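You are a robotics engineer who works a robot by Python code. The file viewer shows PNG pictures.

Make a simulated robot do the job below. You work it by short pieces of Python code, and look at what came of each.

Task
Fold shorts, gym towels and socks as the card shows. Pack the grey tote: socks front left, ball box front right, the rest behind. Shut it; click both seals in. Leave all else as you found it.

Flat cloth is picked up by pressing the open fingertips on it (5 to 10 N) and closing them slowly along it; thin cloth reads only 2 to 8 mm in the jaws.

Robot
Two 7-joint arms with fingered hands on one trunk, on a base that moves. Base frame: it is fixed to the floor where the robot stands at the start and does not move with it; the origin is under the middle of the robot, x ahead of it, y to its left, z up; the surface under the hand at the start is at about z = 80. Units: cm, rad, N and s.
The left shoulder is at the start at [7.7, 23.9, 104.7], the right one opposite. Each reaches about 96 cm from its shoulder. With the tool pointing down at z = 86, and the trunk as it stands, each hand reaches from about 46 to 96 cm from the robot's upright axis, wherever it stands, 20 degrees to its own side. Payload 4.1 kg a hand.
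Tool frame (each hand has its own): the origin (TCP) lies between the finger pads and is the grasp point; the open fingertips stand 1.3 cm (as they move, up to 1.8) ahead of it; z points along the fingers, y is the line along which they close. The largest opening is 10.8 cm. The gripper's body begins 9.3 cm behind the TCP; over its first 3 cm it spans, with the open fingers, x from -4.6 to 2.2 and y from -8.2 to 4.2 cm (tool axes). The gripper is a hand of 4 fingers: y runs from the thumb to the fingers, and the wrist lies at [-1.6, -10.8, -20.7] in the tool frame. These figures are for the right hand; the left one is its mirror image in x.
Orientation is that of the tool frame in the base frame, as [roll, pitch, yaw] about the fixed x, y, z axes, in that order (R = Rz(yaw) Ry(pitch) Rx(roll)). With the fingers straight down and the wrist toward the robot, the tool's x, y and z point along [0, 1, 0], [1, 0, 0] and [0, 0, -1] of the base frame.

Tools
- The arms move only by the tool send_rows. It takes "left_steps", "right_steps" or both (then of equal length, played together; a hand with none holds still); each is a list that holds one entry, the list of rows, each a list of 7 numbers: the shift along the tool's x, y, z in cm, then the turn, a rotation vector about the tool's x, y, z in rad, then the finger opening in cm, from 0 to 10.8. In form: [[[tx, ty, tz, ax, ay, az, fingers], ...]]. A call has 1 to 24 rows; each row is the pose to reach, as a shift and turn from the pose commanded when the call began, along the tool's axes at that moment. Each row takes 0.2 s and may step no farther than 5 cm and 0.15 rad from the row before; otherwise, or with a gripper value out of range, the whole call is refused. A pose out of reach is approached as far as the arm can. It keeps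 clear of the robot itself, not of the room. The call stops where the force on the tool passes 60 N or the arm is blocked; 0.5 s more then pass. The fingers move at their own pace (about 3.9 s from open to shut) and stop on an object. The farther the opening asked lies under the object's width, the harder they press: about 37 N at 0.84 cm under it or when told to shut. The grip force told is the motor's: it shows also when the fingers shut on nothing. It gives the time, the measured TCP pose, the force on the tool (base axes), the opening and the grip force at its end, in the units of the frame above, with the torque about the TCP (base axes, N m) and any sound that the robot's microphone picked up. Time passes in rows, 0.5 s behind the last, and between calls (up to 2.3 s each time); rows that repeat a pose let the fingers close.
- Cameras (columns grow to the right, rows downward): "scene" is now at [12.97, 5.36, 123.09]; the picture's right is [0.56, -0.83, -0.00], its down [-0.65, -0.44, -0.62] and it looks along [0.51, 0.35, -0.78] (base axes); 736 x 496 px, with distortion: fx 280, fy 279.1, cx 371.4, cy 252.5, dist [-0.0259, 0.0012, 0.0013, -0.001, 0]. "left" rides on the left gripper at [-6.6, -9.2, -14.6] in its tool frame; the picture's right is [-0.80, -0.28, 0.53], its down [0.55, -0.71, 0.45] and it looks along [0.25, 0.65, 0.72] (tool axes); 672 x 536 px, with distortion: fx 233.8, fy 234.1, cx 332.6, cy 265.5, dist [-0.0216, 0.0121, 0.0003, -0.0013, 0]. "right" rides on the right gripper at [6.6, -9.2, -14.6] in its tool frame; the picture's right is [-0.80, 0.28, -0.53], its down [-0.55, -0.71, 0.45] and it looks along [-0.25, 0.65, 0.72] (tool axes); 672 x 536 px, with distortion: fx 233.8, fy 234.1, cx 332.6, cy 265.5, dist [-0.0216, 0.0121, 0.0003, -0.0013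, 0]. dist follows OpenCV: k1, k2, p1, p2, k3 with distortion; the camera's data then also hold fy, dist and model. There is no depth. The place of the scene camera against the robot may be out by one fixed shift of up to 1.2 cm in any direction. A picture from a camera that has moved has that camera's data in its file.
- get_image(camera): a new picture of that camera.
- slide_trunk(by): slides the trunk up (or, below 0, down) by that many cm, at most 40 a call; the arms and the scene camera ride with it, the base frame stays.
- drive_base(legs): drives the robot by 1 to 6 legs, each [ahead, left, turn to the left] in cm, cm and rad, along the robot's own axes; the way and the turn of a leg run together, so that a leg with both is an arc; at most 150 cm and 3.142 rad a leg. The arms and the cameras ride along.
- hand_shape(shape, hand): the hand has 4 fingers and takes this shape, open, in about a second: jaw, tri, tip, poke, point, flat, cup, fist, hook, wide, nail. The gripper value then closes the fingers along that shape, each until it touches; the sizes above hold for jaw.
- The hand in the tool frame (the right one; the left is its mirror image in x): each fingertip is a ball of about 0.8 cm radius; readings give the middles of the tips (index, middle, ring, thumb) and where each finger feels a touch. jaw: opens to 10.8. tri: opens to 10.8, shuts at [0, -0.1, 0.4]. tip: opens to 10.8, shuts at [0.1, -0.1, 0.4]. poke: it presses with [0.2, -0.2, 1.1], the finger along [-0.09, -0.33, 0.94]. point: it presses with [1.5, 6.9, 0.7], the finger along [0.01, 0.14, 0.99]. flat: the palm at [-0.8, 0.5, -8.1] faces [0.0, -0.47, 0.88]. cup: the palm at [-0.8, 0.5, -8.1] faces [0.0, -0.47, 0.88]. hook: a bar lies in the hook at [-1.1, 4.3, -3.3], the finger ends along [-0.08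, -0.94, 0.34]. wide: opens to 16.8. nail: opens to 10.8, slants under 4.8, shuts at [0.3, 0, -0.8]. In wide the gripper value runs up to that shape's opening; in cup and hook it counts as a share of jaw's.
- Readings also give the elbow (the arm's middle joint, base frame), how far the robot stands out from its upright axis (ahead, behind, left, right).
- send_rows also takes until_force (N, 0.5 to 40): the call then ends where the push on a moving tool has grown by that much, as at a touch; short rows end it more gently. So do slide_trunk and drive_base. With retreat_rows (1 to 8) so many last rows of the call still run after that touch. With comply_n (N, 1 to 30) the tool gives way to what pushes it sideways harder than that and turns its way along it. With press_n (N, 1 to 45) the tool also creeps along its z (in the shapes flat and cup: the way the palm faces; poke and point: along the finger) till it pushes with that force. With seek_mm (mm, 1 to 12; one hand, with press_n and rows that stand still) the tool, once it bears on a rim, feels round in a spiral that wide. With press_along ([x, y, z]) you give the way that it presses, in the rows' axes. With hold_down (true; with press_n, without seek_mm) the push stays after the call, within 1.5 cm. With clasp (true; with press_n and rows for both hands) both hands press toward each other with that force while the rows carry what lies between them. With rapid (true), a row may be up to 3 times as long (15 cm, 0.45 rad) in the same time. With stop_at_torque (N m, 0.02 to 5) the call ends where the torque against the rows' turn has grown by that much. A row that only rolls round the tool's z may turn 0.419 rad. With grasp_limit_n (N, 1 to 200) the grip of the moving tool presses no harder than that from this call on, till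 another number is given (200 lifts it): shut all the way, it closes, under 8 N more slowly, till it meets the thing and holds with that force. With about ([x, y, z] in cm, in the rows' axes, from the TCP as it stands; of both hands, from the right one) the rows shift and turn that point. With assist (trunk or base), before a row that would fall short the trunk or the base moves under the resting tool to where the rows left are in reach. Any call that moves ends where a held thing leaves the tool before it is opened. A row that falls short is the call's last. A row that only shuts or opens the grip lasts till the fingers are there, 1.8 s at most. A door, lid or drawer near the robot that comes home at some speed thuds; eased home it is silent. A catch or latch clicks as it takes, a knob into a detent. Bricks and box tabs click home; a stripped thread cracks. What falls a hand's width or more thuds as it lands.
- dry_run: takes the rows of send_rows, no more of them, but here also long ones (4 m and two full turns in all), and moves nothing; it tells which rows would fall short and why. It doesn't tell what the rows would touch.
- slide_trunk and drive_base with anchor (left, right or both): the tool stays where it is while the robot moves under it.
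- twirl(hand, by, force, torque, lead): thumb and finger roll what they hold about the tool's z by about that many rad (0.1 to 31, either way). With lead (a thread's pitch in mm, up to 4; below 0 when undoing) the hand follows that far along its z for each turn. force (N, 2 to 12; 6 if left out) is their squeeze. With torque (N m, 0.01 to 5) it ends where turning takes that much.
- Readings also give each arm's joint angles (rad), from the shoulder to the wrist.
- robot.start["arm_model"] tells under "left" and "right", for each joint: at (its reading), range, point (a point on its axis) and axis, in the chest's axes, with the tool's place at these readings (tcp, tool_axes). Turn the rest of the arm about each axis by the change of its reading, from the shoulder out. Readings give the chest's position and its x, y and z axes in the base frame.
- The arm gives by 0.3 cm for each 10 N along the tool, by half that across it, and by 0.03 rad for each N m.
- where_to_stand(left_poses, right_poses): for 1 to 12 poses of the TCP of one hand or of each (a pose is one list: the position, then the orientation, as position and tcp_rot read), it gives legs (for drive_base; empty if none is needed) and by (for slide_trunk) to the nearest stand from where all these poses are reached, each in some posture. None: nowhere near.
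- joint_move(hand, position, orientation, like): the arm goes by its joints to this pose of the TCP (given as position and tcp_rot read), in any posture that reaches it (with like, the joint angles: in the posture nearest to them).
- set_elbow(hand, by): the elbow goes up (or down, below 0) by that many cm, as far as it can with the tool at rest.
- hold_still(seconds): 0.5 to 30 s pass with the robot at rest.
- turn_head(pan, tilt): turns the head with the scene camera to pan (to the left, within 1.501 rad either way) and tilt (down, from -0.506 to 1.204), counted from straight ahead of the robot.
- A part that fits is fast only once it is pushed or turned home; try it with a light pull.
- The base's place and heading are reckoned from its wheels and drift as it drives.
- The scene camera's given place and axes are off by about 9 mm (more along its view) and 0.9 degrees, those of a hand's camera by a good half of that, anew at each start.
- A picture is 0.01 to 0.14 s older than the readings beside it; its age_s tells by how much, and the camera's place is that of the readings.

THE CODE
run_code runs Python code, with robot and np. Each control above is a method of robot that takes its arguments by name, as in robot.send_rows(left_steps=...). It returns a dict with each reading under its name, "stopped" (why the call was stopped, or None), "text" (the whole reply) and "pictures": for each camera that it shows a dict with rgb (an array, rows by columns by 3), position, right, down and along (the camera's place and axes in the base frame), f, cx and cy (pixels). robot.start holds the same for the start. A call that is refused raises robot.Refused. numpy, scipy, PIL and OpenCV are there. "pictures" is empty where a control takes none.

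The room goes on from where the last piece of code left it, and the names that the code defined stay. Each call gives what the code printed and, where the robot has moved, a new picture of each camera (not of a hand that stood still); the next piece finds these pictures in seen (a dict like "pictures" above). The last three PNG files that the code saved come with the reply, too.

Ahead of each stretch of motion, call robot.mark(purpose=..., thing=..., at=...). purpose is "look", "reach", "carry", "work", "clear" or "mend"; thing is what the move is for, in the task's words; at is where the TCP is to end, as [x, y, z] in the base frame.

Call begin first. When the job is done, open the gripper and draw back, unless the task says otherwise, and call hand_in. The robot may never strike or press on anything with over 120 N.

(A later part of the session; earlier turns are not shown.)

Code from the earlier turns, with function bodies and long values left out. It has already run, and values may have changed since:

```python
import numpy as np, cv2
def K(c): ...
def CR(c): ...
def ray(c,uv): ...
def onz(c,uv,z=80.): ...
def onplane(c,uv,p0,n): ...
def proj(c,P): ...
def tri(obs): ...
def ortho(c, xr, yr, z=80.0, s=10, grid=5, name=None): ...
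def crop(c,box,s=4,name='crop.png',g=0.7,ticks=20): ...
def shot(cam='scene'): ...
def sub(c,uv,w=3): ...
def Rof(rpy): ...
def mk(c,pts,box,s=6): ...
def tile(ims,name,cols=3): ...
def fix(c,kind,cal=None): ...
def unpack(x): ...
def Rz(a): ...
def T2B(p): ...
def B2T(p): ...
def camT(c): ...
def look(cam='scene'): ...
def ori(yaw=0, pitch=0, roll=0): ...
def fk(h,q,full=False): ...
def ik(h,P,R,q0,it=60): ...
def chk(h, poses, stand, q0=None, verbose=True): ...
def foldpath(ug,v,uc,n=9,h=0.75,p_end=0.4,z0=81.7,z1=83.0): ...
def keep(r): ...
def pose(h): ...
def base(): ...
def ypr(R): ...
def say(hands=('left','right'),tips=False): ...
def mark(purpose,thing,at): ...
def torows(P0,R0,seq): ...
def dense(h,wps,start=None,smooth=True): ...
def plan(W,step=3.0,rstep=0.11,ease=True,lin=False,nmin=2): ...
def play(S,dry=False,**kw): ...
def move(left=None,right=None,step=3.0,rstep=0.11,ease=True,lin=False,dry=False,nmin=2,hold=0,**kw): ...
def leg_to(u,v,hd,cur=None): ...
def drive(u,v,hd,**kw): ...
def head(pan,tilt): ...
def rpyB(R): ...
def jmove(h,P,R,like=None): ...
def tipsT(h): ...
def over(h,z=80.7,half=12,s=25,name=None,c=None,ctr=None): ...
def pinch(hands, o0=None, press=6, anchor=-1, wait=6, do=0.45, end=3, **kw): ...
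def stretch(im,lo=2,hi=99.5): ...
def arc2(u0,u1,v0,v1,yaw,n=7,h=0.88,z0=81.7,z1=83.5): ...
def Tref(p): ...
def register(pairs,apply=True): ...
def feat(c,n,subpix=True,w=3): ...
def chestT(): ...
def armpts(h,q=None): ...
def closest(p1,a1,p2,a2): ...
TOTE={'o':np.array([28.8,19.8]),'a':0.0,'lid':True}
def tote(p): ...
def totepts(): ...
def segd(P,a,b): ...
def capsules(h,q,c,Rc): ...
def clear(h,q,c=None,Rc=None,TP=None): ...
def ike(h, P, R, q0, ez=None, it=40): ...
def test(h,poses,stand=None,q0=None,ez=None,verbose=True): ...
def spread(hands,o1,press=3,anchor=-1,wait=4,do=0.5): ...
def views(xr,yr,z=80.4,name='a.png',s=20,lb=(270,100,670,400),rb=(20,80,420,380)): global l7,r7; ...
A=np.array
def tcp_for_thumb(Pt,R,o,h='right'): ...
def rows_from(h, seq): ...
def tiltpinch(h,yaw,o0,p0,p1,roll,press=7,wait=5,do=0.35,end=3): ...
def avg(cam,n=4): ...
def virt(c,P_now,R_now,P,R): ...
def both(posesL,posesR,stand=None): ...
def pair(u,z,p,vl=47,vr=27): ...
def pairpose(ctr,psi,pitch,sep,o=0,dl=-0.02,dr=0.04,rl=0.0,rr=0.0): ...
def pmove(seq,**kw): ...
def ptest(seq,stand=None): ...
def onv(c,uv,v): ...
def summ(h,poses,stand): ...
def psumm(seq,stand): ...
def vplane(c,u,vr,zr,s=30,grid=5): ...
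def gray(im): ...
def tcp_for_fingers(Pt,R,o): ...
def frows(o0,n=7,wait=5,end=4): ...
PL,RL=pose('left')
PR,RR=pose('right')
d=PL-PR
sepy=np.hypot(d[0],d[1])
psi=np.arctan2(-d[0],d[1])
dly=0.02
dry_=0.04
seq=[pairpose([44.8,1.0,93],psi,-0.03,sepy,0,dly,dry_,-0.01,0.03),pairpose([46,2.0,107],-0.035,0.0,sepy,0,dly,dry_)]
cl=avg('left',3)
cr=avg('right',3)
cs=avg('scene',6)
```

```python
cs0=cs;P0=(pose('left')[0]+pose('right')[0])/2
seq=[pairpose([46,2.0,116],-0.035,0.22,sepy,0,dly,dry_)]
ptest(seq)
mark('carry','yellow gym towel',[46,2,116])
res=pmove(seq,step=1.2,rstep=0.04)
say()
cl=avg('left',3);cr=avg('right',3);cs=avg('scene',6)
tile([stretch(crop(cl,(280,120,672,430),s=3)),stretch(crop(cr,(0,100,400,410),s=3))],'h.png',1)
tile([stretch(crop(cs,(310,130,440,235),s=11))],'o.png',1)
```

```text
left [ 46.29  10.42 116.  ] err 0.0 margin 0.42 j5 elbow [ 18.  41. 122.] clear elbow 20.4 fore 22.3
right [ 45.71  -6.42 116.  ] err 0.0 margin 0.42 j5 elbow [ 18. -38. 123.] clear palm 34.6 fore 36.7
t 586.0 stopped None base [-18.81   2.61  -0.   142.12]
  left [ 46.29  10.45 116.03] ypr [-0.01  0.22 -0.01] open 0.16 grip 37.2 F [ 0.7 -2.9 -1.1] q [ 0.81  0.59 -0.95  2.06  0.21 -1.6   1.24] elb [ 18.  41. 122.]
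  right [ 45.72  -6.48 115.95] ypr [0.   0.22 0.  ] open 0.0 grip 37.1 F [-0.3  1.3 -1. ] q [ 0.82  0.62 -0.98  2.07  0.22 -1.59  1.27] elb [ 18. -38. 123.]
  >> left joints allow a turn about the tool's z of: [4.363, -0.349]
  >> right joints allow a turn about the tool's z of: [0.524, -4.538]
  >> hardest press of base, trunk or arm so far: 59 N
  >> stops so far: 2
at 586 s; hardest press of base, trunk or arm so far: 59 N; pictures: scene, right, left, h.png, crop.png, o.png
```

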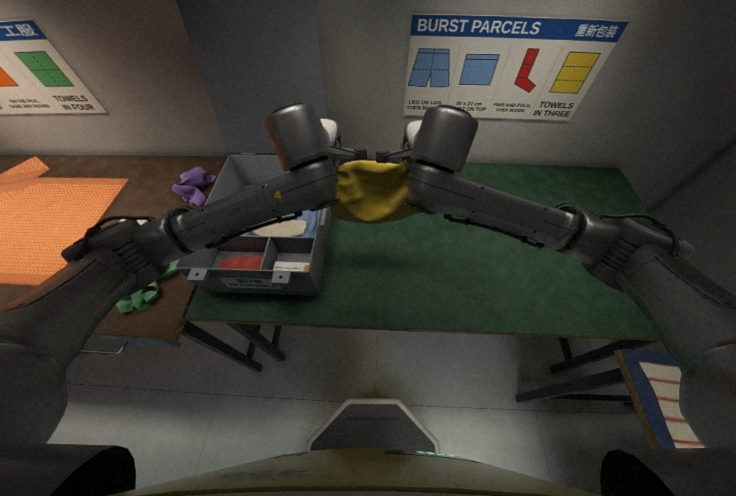

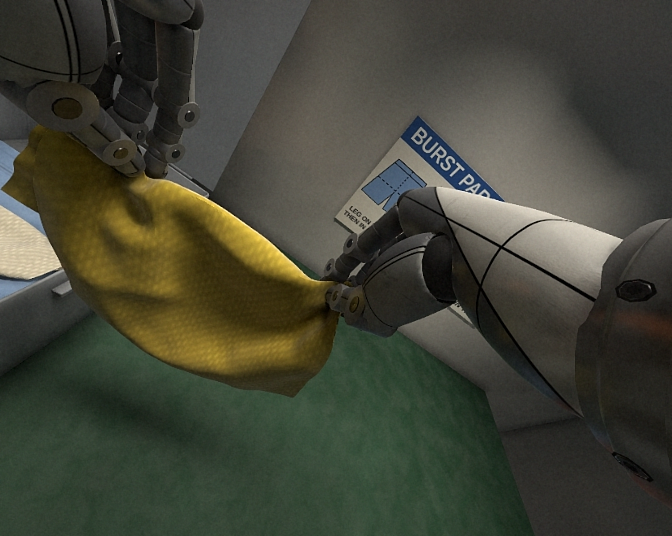

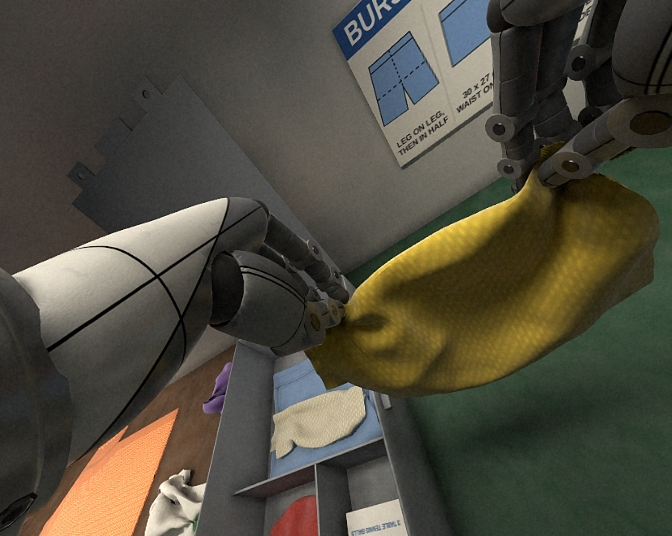

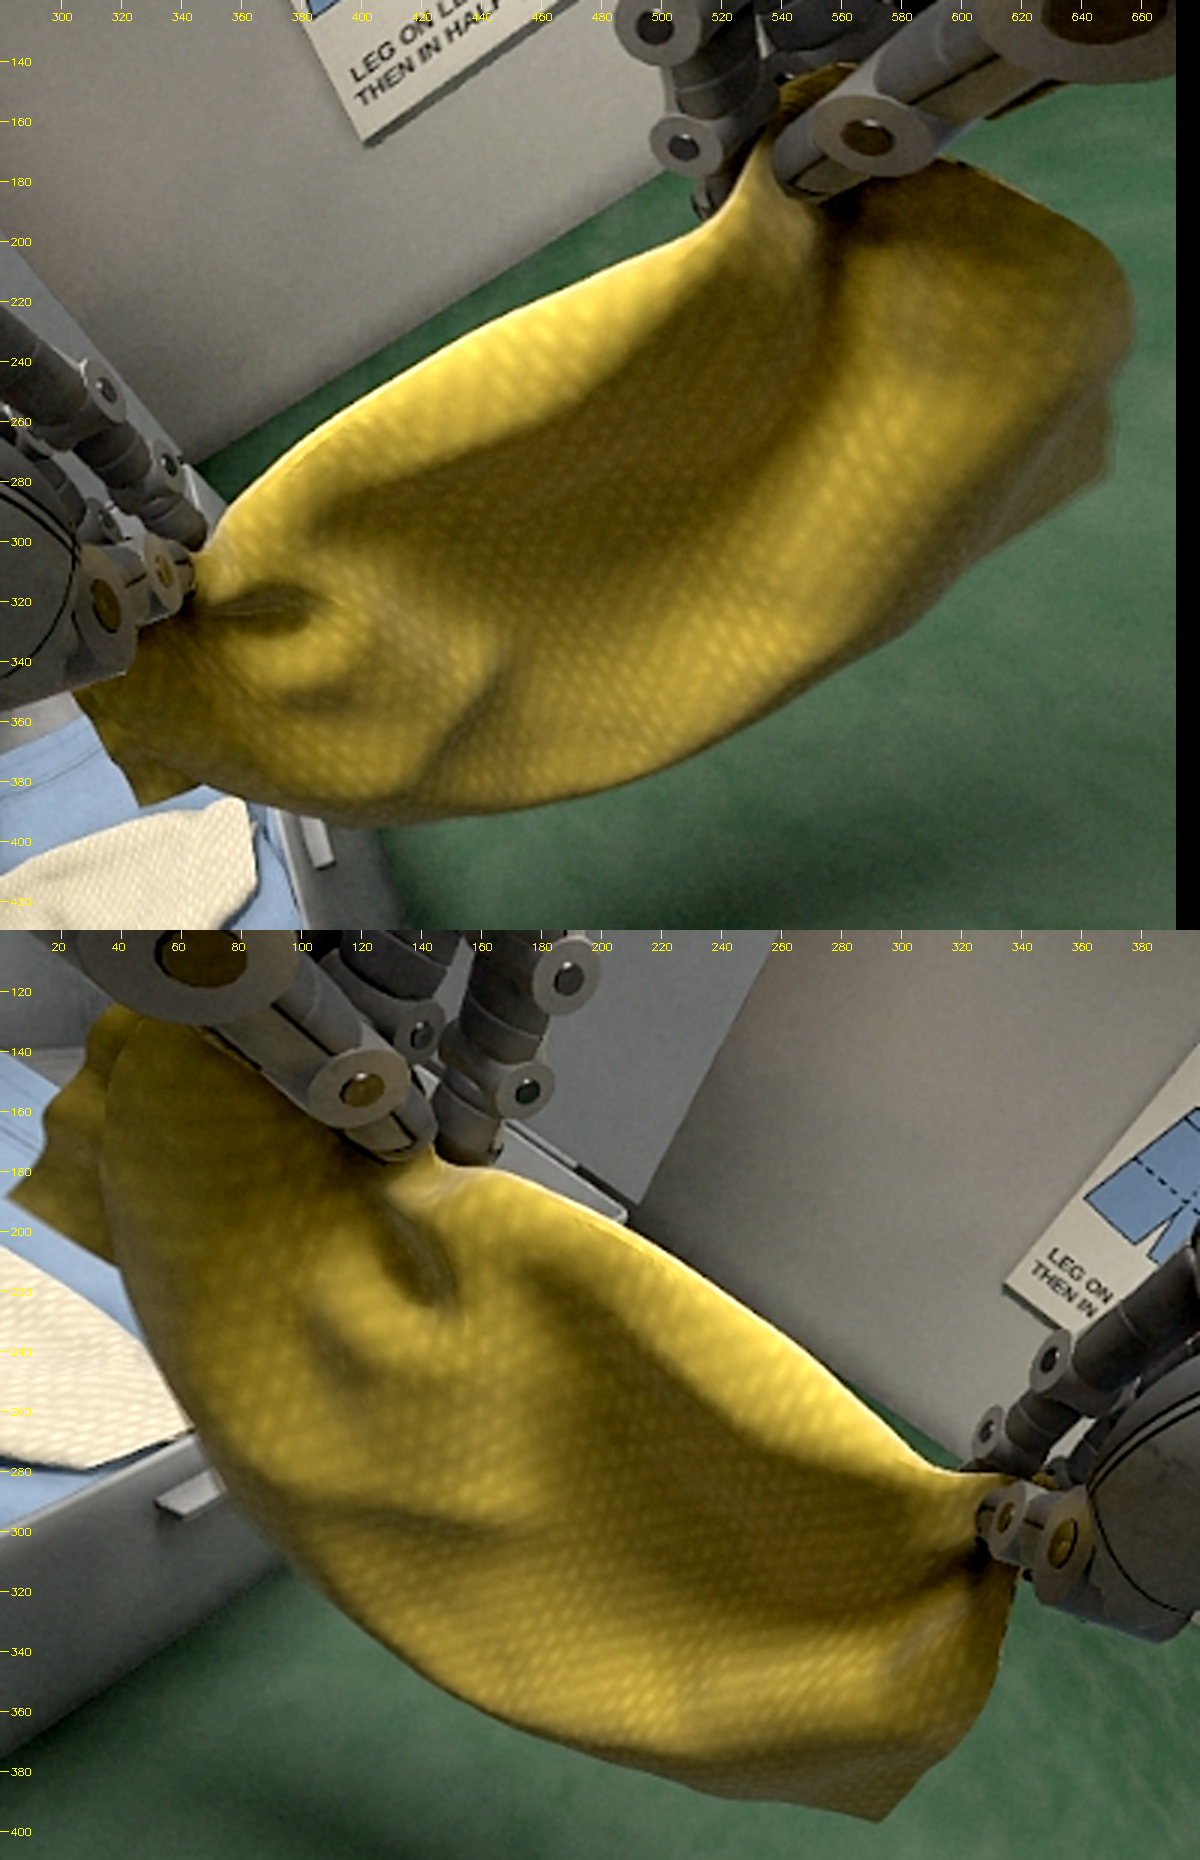

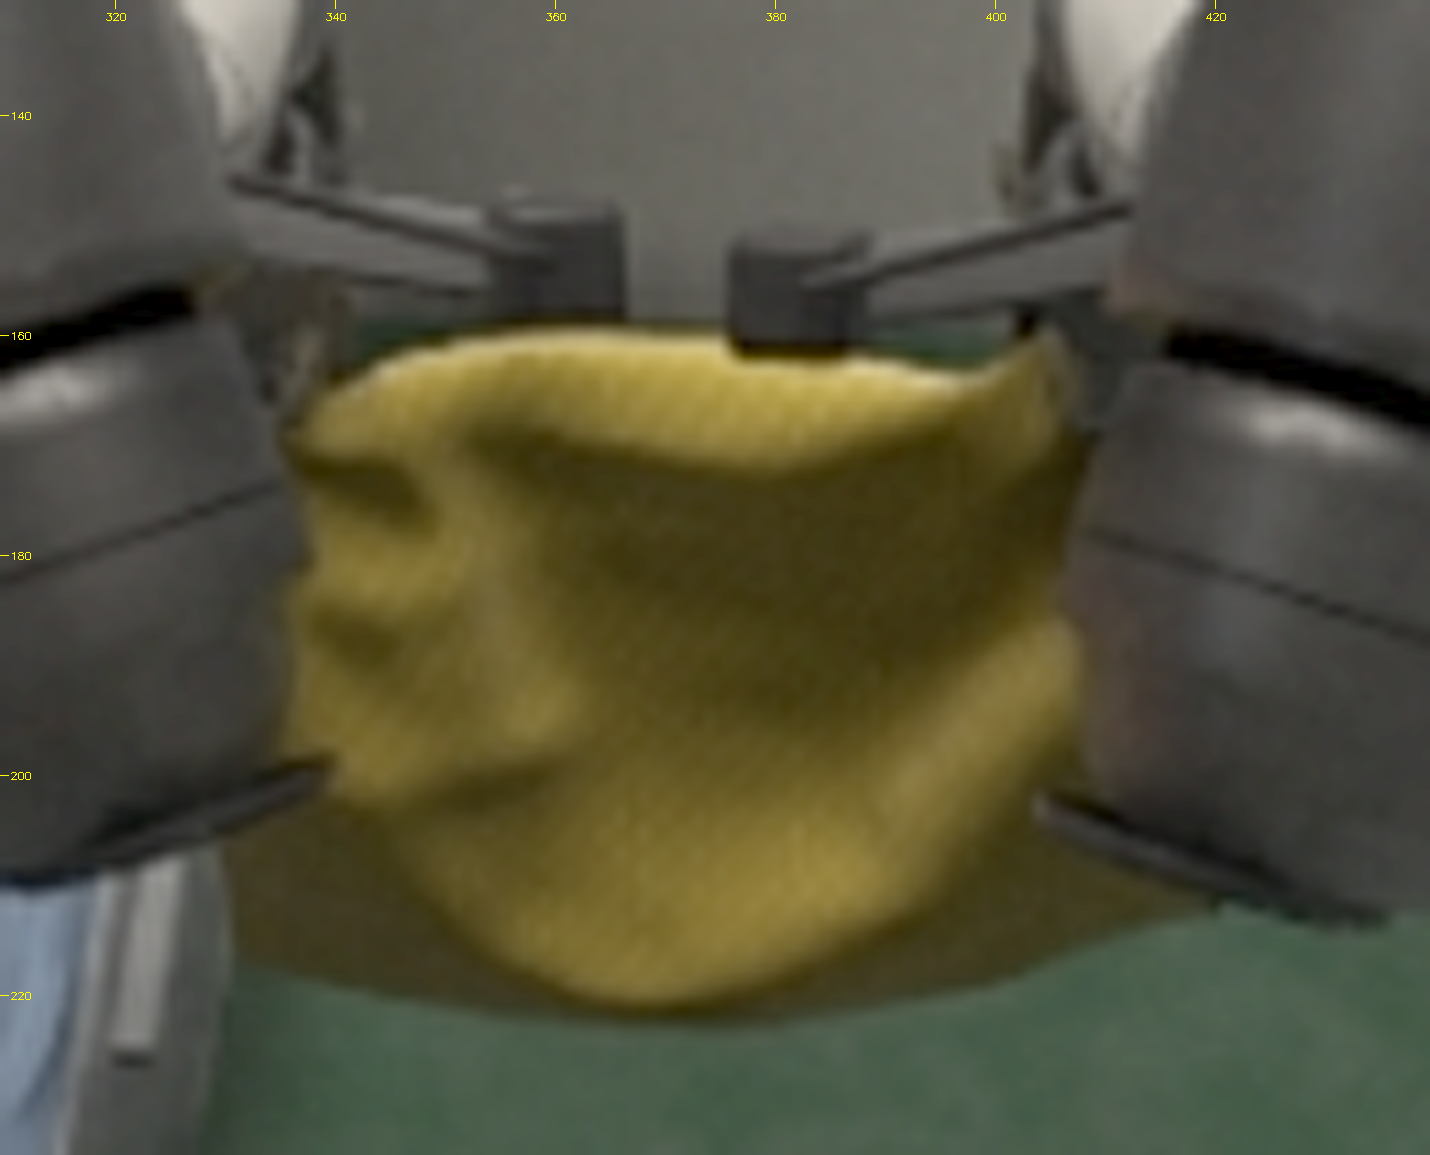

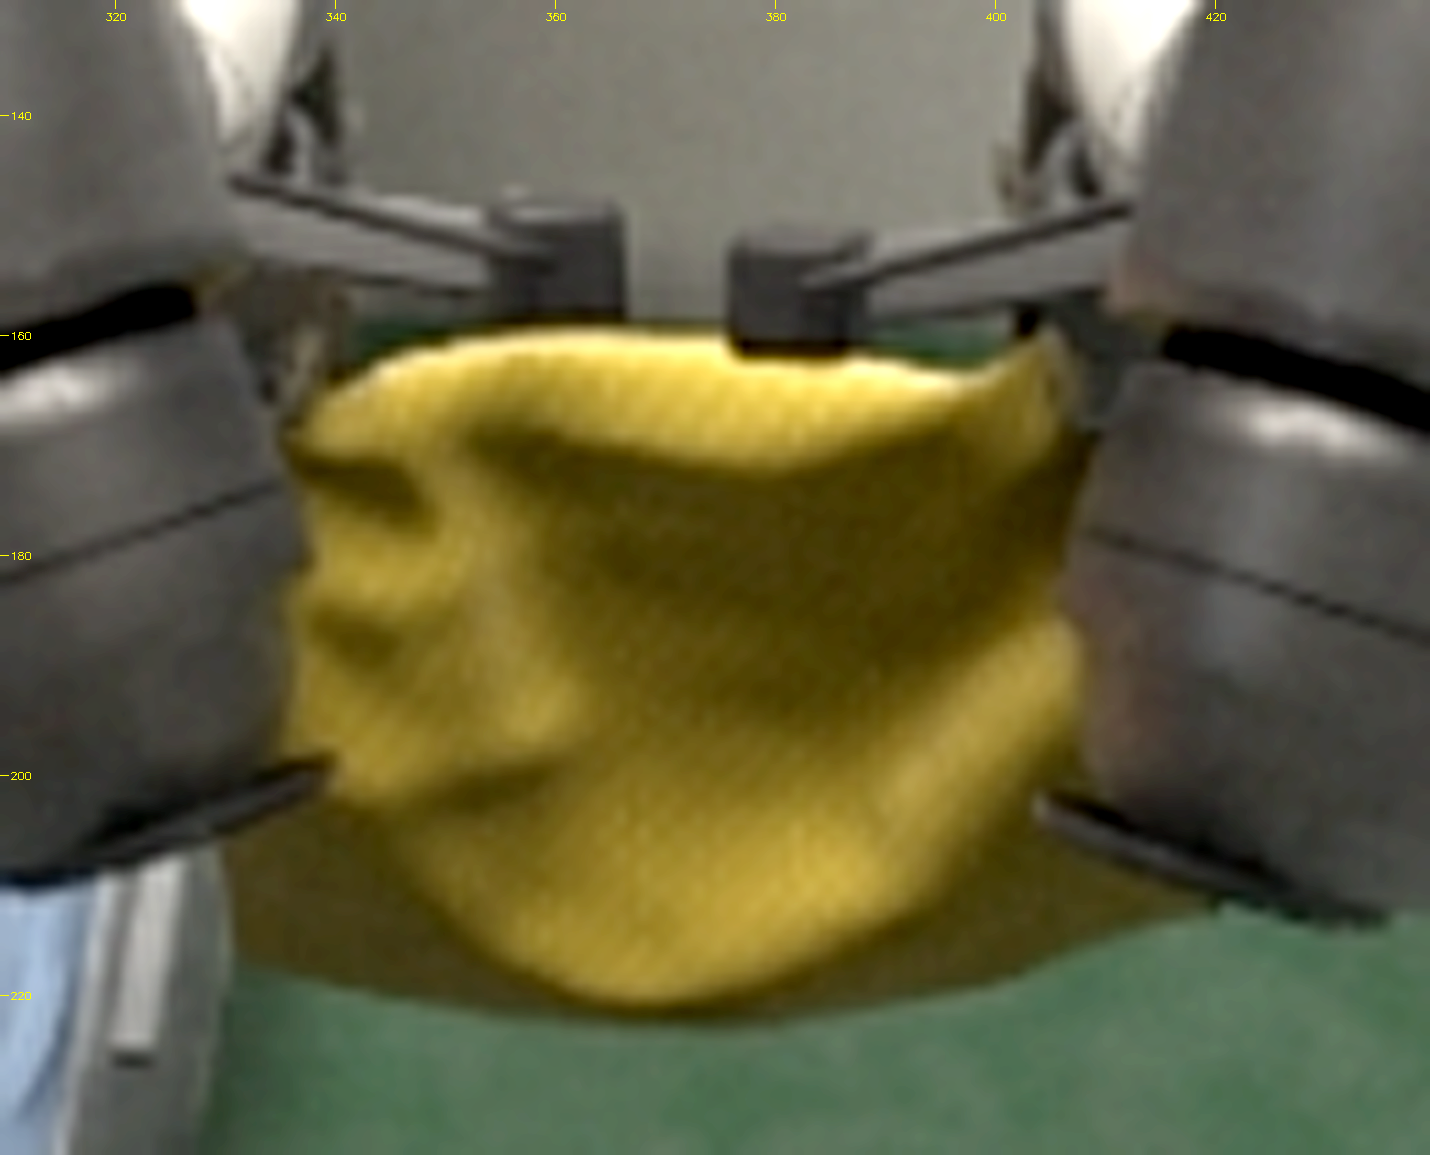

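```python
print('left low',tri([(cl,(326,389)),(cs,(331,217))]),tri([(cr,(2,188)),(cs,(331,217))]),tri([(cl,(326,389)),(cr,(2,188))]))
print('right low',tri([(cl,(649,279)),(cs,(420,212))]),tri([(cr,(293,397)),(cs,(420,212))]),tri([(cl,(649,279)),(cr,(293,397))]))
print('bulge',tri([(cl,(490,381)),(cs,(368,221))]),tri([(cr,(140,345)),(cs,(368,221))]))
```

```text
left low (array([ 41.22,  13.14, 109.5 ]), [3.7752020215176283, 3.7752020215176283]) (array([ 39.85,  11.95, 111.3 ]), [3.6222280045313804, 3.622228004531379]) (array([ 44.67,  15.66, 110.31]), [0.04390765741601122, 0.04390765741601124])
right low (array([ 44.08, -10.58, 102.75]), [0.19987334110588065, 0.19987334110588387]) (array([ 43.92, -10.52, 102.82]), [0.12600179032155967, 0.12600179032156894]) (array([ 44.11, -10.71, 102.78]), [0.09768781834859191, 0.09768781834860933])
bulge (array([43.2 ,  3.29, 99.97]), [0.22293087466950415, 0.22293087466950298]) (array([ 42.48,   3.88, 101.56]), [0.9415516737695415, 0.9415516737695377])
at 586 s; hardest press of base, trunk or arm so far: 59 N; pictures: none, as the robot has not moved
```

```python
mark('carry','yellow gym towel',[60.5,34.5,116])
res=drive(-4.5,35.0,0.0)
say()
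cs=avg('scene',4);cl=avg('left',3);cr=avg('right',3)
a=ortho(cs,(22,84),(10,62),z=94.9,s=15)
d=ortho(cr,(40,84),(10,62),z=83,s=15);b=ortho(cl,(40,84),(10,62),z=83,s=15)
tile([stretch(a),stretch(d),stretch(b)],'o.png',2)
```

```text
t 589.4 stopped None base [ -4.85  34.5   -0.02 142.12]
  left [ 60.76  41.96 116.06] ypr [-0.02  0.22 -0.  ] open 0.16 grip 36.8 F [-0.3 -2.7 -1.9] q [ 0.81  0.59 -0.95  2.06  0.21 -1.6   1.24] elb [ 33.  73. 122.]
  right [ 60.01  25.04 115.97] ypr [-0.    0.22  0.  ] open 0.0 grip 36.7 F [0.8 1.3 1.5] q [ 0.82  0.62 -0.98  2.08  0.22 -1.6   1.27] elb [ 32.  -6. 123.]
  >> hardest press of base, trunk or arm so far: 59 N
  >> stops so far: 2
at 590 s; hardest press of base, trunk or arm so far: 59 N; pictures: scene, right, left, o.png
```

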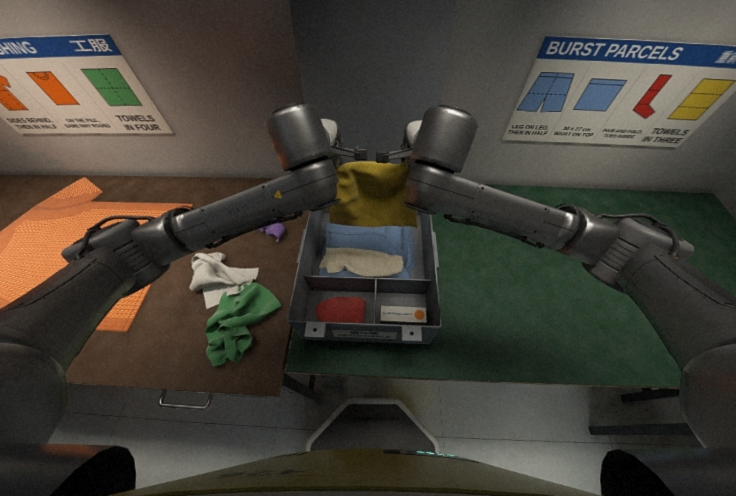

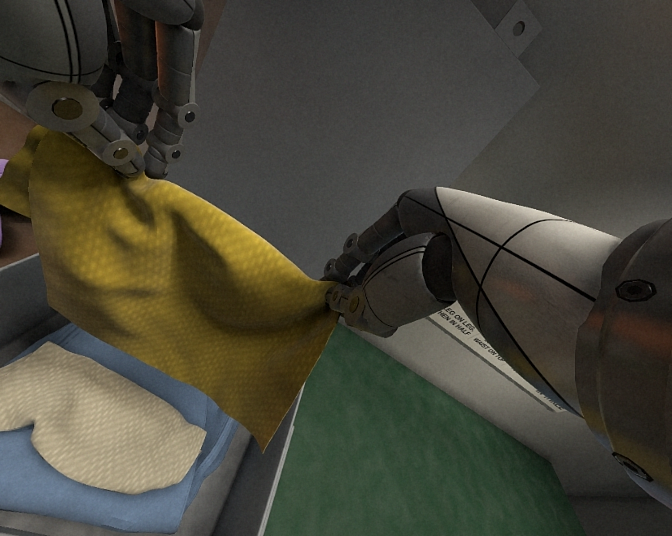

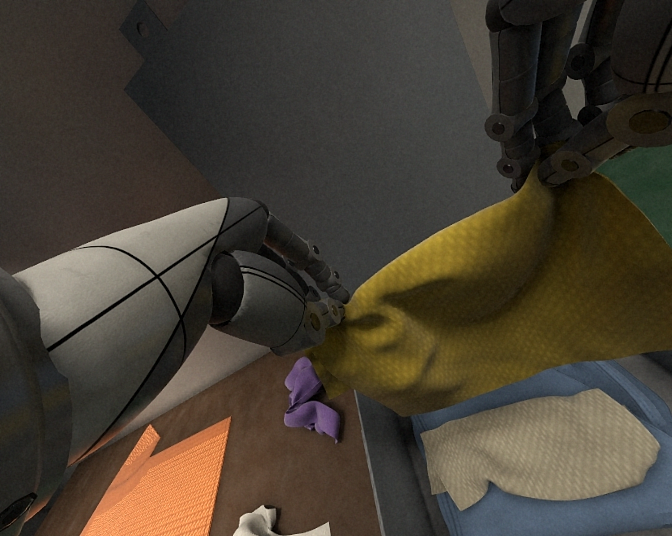

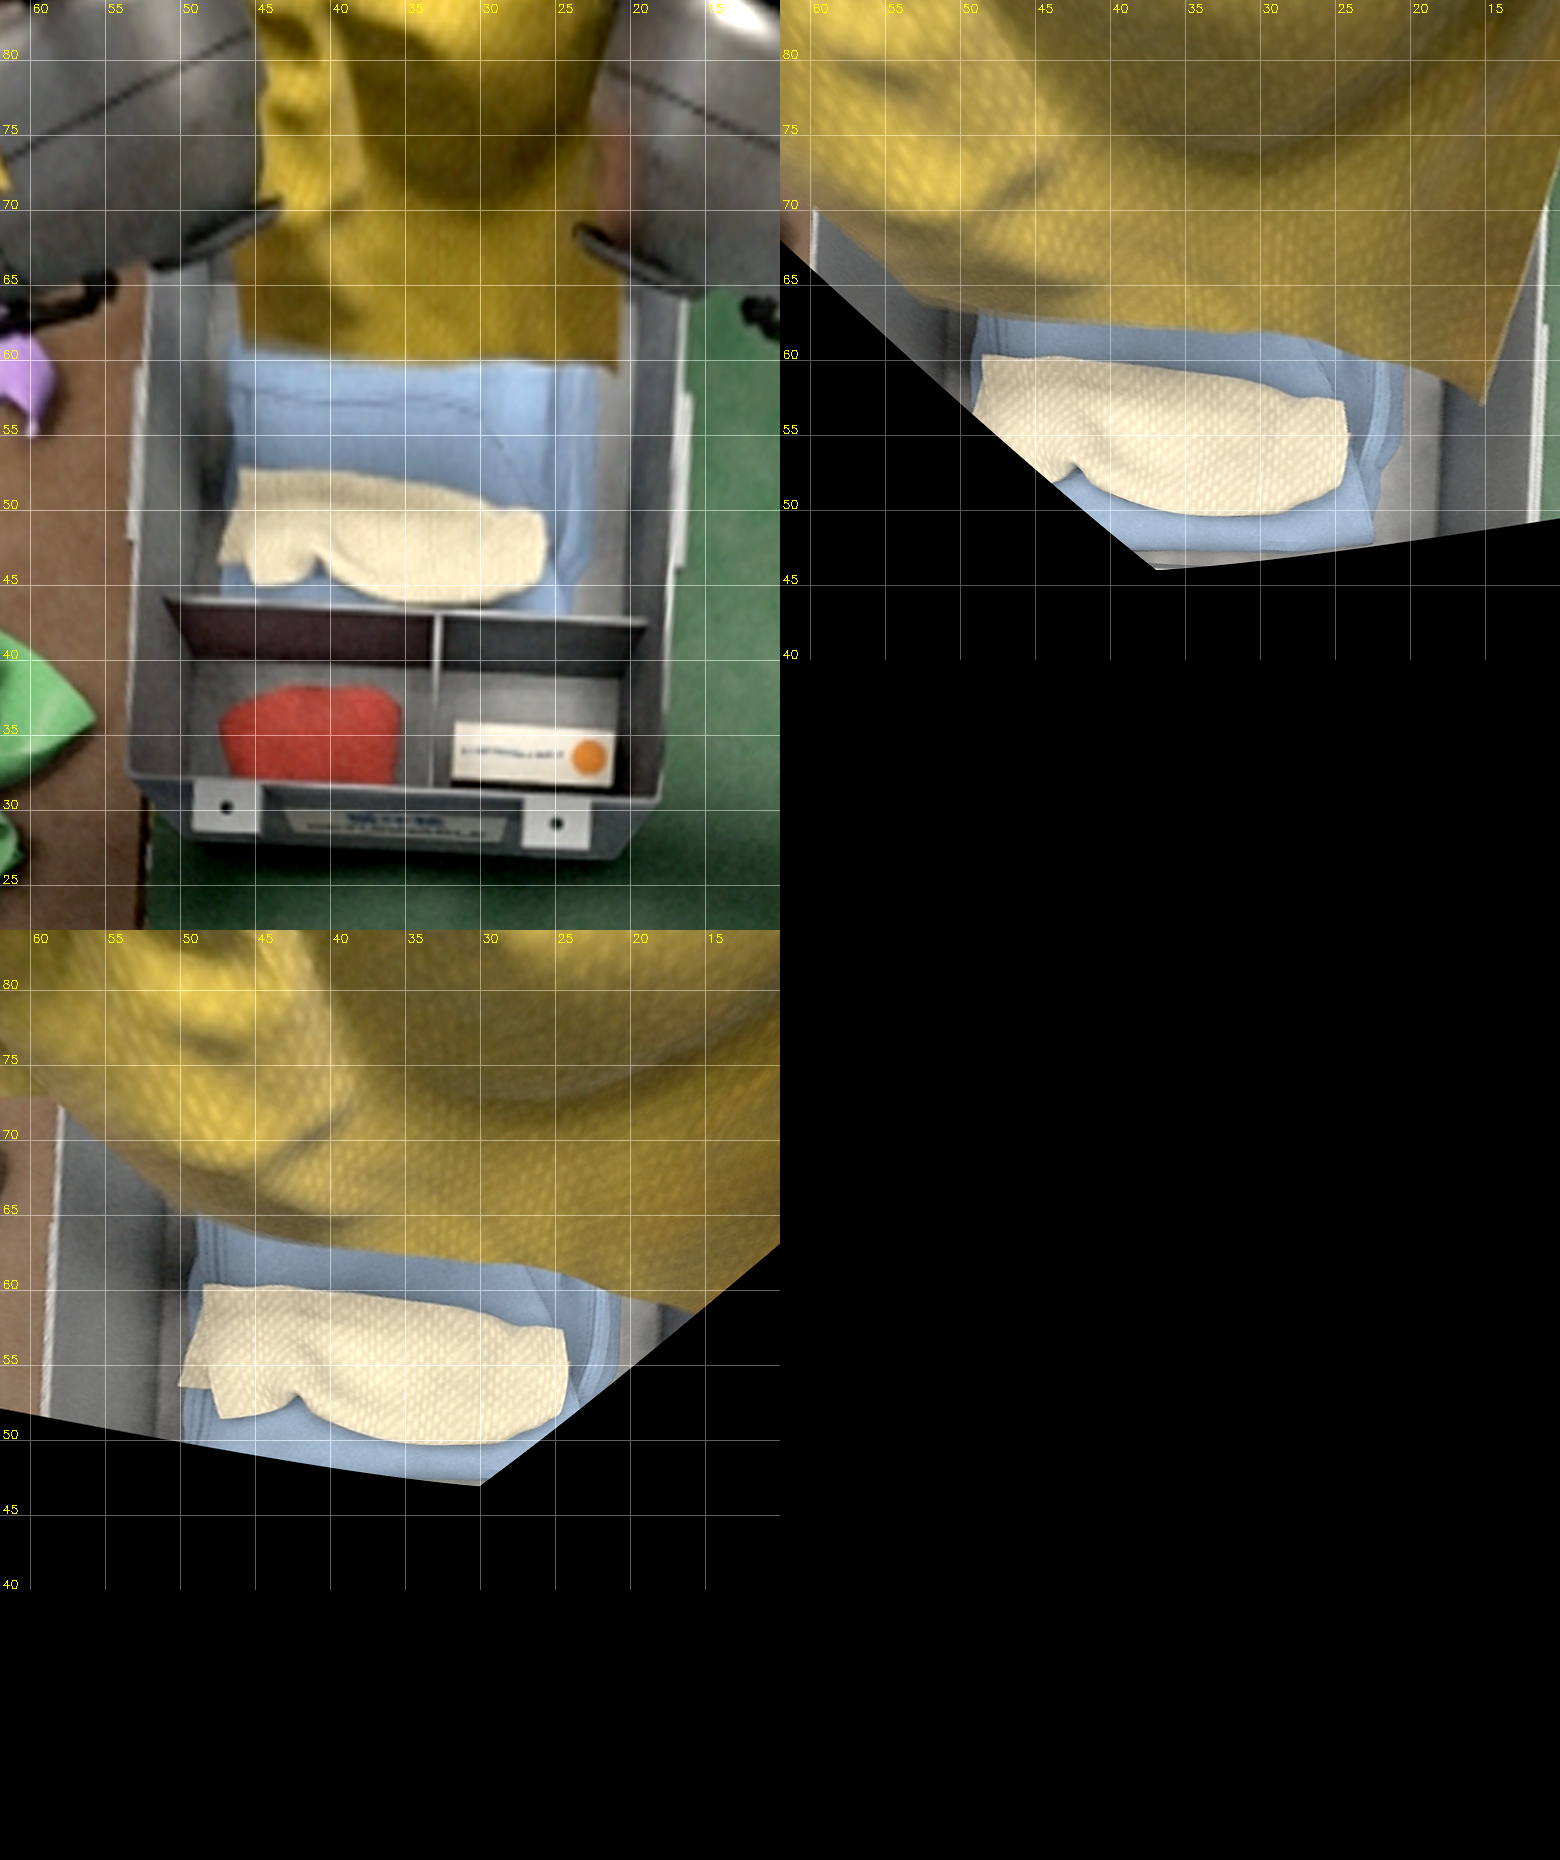

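```python
tile([stretch(crop(cs,(310,140,440,240),s=10))],'o.png',1)
tile([stretch(crop(cl,(280,120,672,440),s=3)),stretch(crop(cr,(0,100,400,470),s=3))],'h.png',2) if False else None
tile([stretch(crop(cl,(280,290,460,430),s=5)),stretch(crop(cr,(0,100,180,340),s=4))],'h.png',2)
print('right low',tri([(cr,(264,451)),(cs,(415.5,226))]))
print('left low',tri([(cr,(48,303)),(cs,(330,222))]),tri([(cl,(402,416)),(cs,(330,222))]),tri([(cl,(402,416)),(cr,(48,303))]))
```

```text
right low (array([ 52.87,  22.7 , 103.84]), [0.17446662168734875, 0.17446662168734858])
left low (array([58.38, 44.92, 98.96]), [0.1145841712310675, 0.11458417123107618]) (array([58.45, 44.98, 98.83]), [0.13250879804268095, 0.13250879804267585]) (array([58.55, 45.16, 98.7 ]), [0.0047061740772932695, 0.004706174077294366])
at 590 s; hardest press of base, trunk or arm so far: 59 N; pictures: o.png, crop.png, h.png
```

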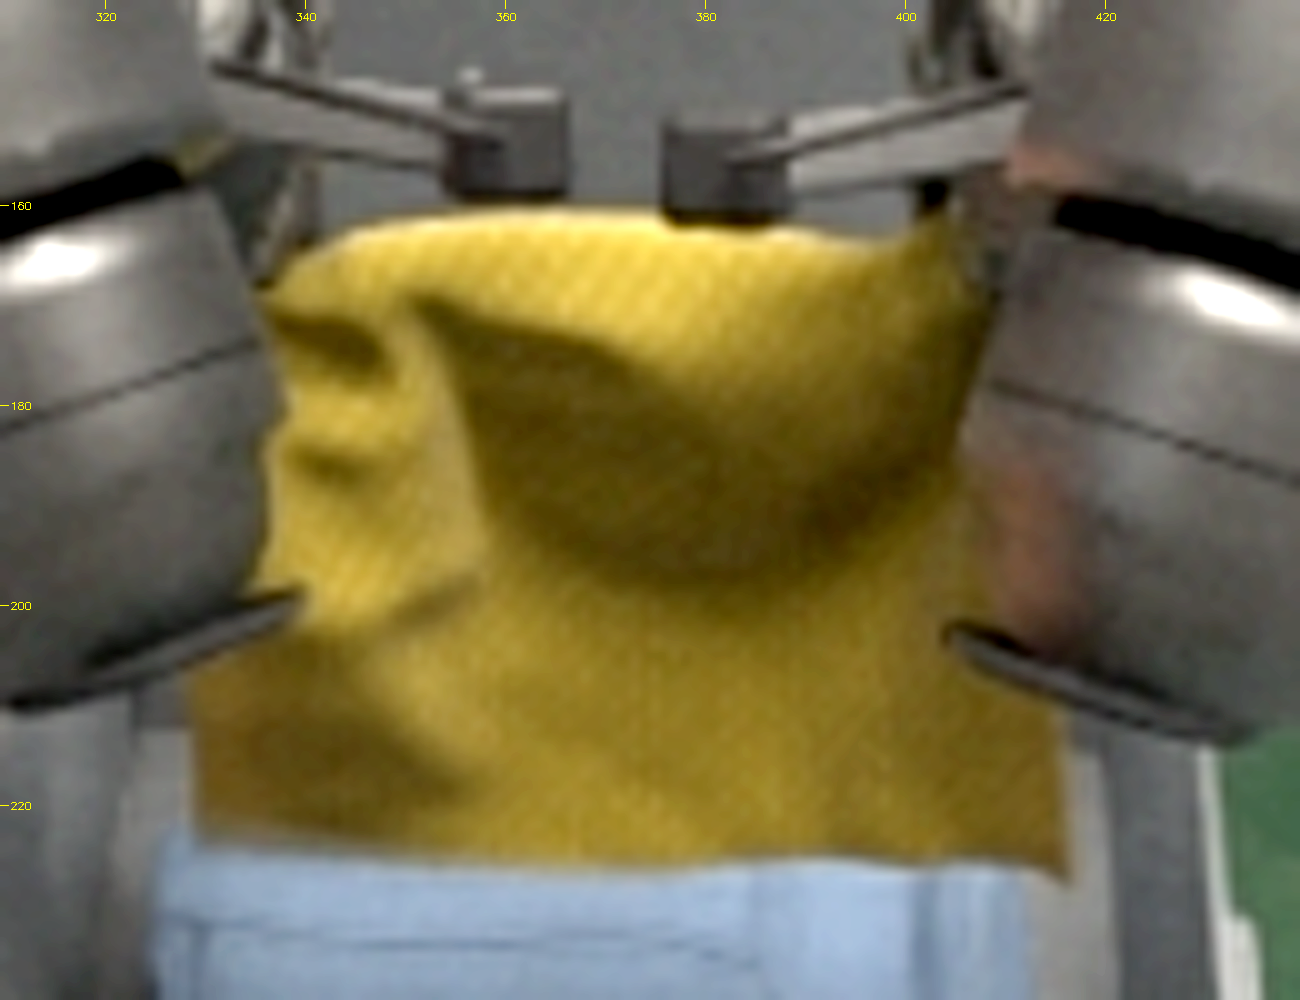

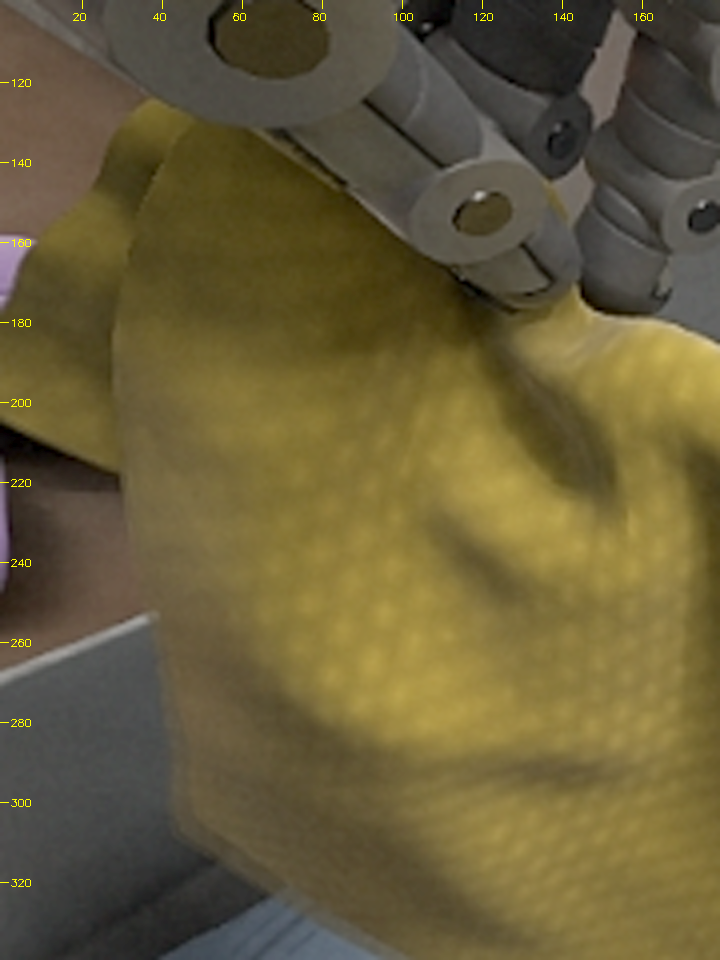

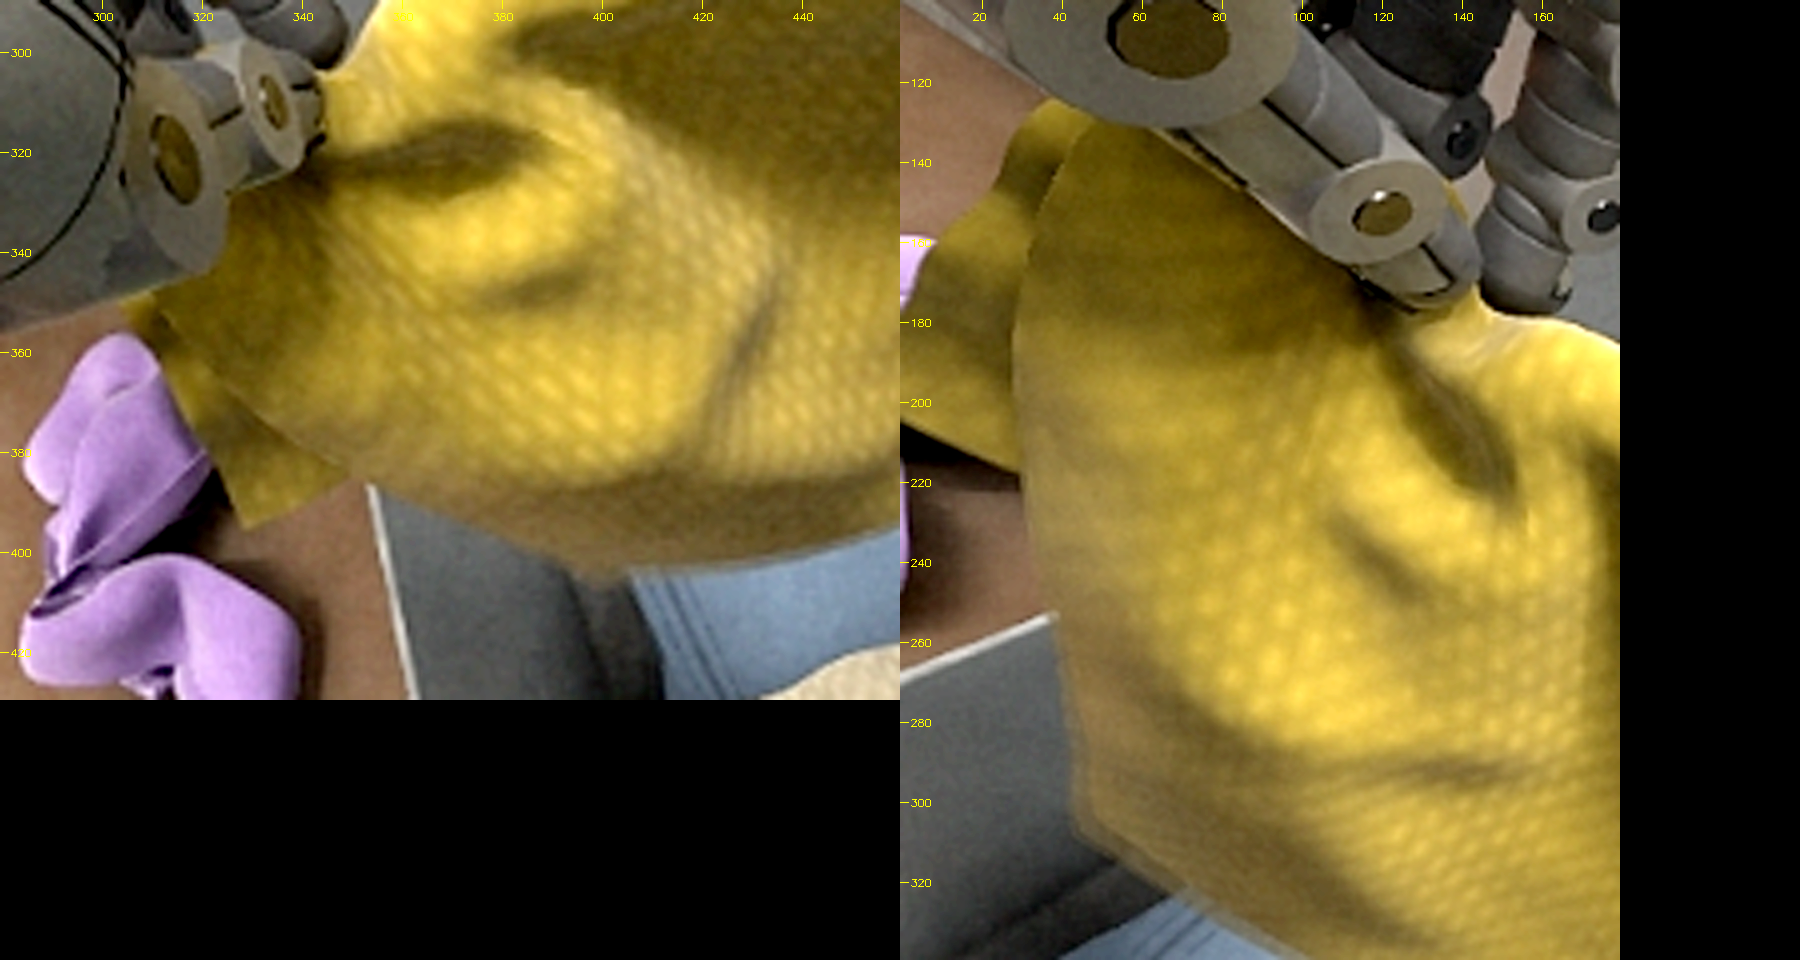

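```python
TOTE['o']=A([30.6,17.9]);TOTE['a']=-0.045;ps=-0.045
seq=[pairpose([66,33.6,110],ps,0.24,sepy,0,dly,dry_),pairpose([70.3,33.5,102],ps,0.25,sepy,0,dly,dry_)]
ptest(seq)
ptest([pairpose([66,33.6,97],ps,0.2,sepy,0,dly,dry_),pairpose([59,33.9,91],ps,0.1,sepy,0,dly,dry_),pairpose([68,33.5,86],ps,0.0,sepy,0,dly,dry_)])
mark('carry','yellow gym towel',[70.3,33.5,102])
res=pmove(seq,step=1.2)
say()
cl=look('left');cr=look('right');cs=look('scene')
tile([stretch(crop(cl,(280,120,672,470),s=2.4)),stretch(crop(cr,(0,100,400,470),s=2.4))],'h.png',2)
```

```text
left [ 66.38  42.02 110.  ] err 0.0 margin 0.66 j5 elbow [ 33.  72. 121.] clear palm 11.2 fore 21.7
left [ 70.68  41.92 102.  ] err 0.0 margin 0.87 j1 elbow [ 32.  69. 119.] clear palm 6.1 fore 15.8
right [ 65.62  25.18 110.  ] err 0.0 margin 0.65 j5 elbow [ 32.  -4. 121.] clear palm 11.1 fore 22.2
right [ 69.92  25.08 102.  ] err 0.0 margin 0.88 j1 elbow [ 32.  -2. 119.] clear palm 6.0 fore 15.7
left [66.38 42.02 97.  ] err 0.0 margin 0.88 j1 elbow [ 30.  70. 116.] clear palm 9.0 fore 12.2
left [59.38 42.32 91.  ] err 0.0 margin 0.87 j5 elbow [ 26.  71. 114.] clear palm 5.4 fore 8.3
left [68.38 41.92 86.  ] err 0.0 margin 0.72 j1 elbow [ 32.  64. 116.] clear palm 4.5 fore 7.4
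right [65.62 25.18 97.  ] err 0.0 margin 0.88 j1 elbow [ 29.  -2. 117.] clear palm 8.5 fore 11.9
right [58.62 25.48 91.  ] err 0.0 margin 0.85 j5 elbow [ 26.  -3. 114.] clear palm 4.7 fore 7.9
right [67.62 25.08 86.  ] err 0.0 margin 0.73 j1 elbow [ 31.   4. 116.] clear palm 3.8 fore 6.4
t 594.4 stopped None base [ -4.85  34.5   -0.02 142.12]
  left [ 70.7   41.93 101.99] ypr [-0.02  0.25  0.  ] open 0.13 grip 36.8 F [-0.4 -2.7 -1. ] q [ 0.77  0.47 -1.04  1.5   0.05 -1.11  1.26] elb [ 32.  69. 119.]
  right [ 69.96  25.07 102.04] ypr [-0.    0.25 -0.  ] open 0.0 grip 37.4 F [0.6 0.9 1.5] q [ 0.79  0.49 -1.08  1.52  0.06 -1.12  1.29] elb [ 31.  -2. 119.]
  >> left joints allow a turn about the tool's z of: [1.047, -0.349]
  >> right joints allow a turn about the tool's z of: [0.524, -1.047]
  >> hardest press of base, trunk or arm so far: 59 N
  >> stops so far: 2
at 595 s; hardest press of base, trunk or arm so far: 59 N; pictures: scene, right, left, crop.png, h.png
```

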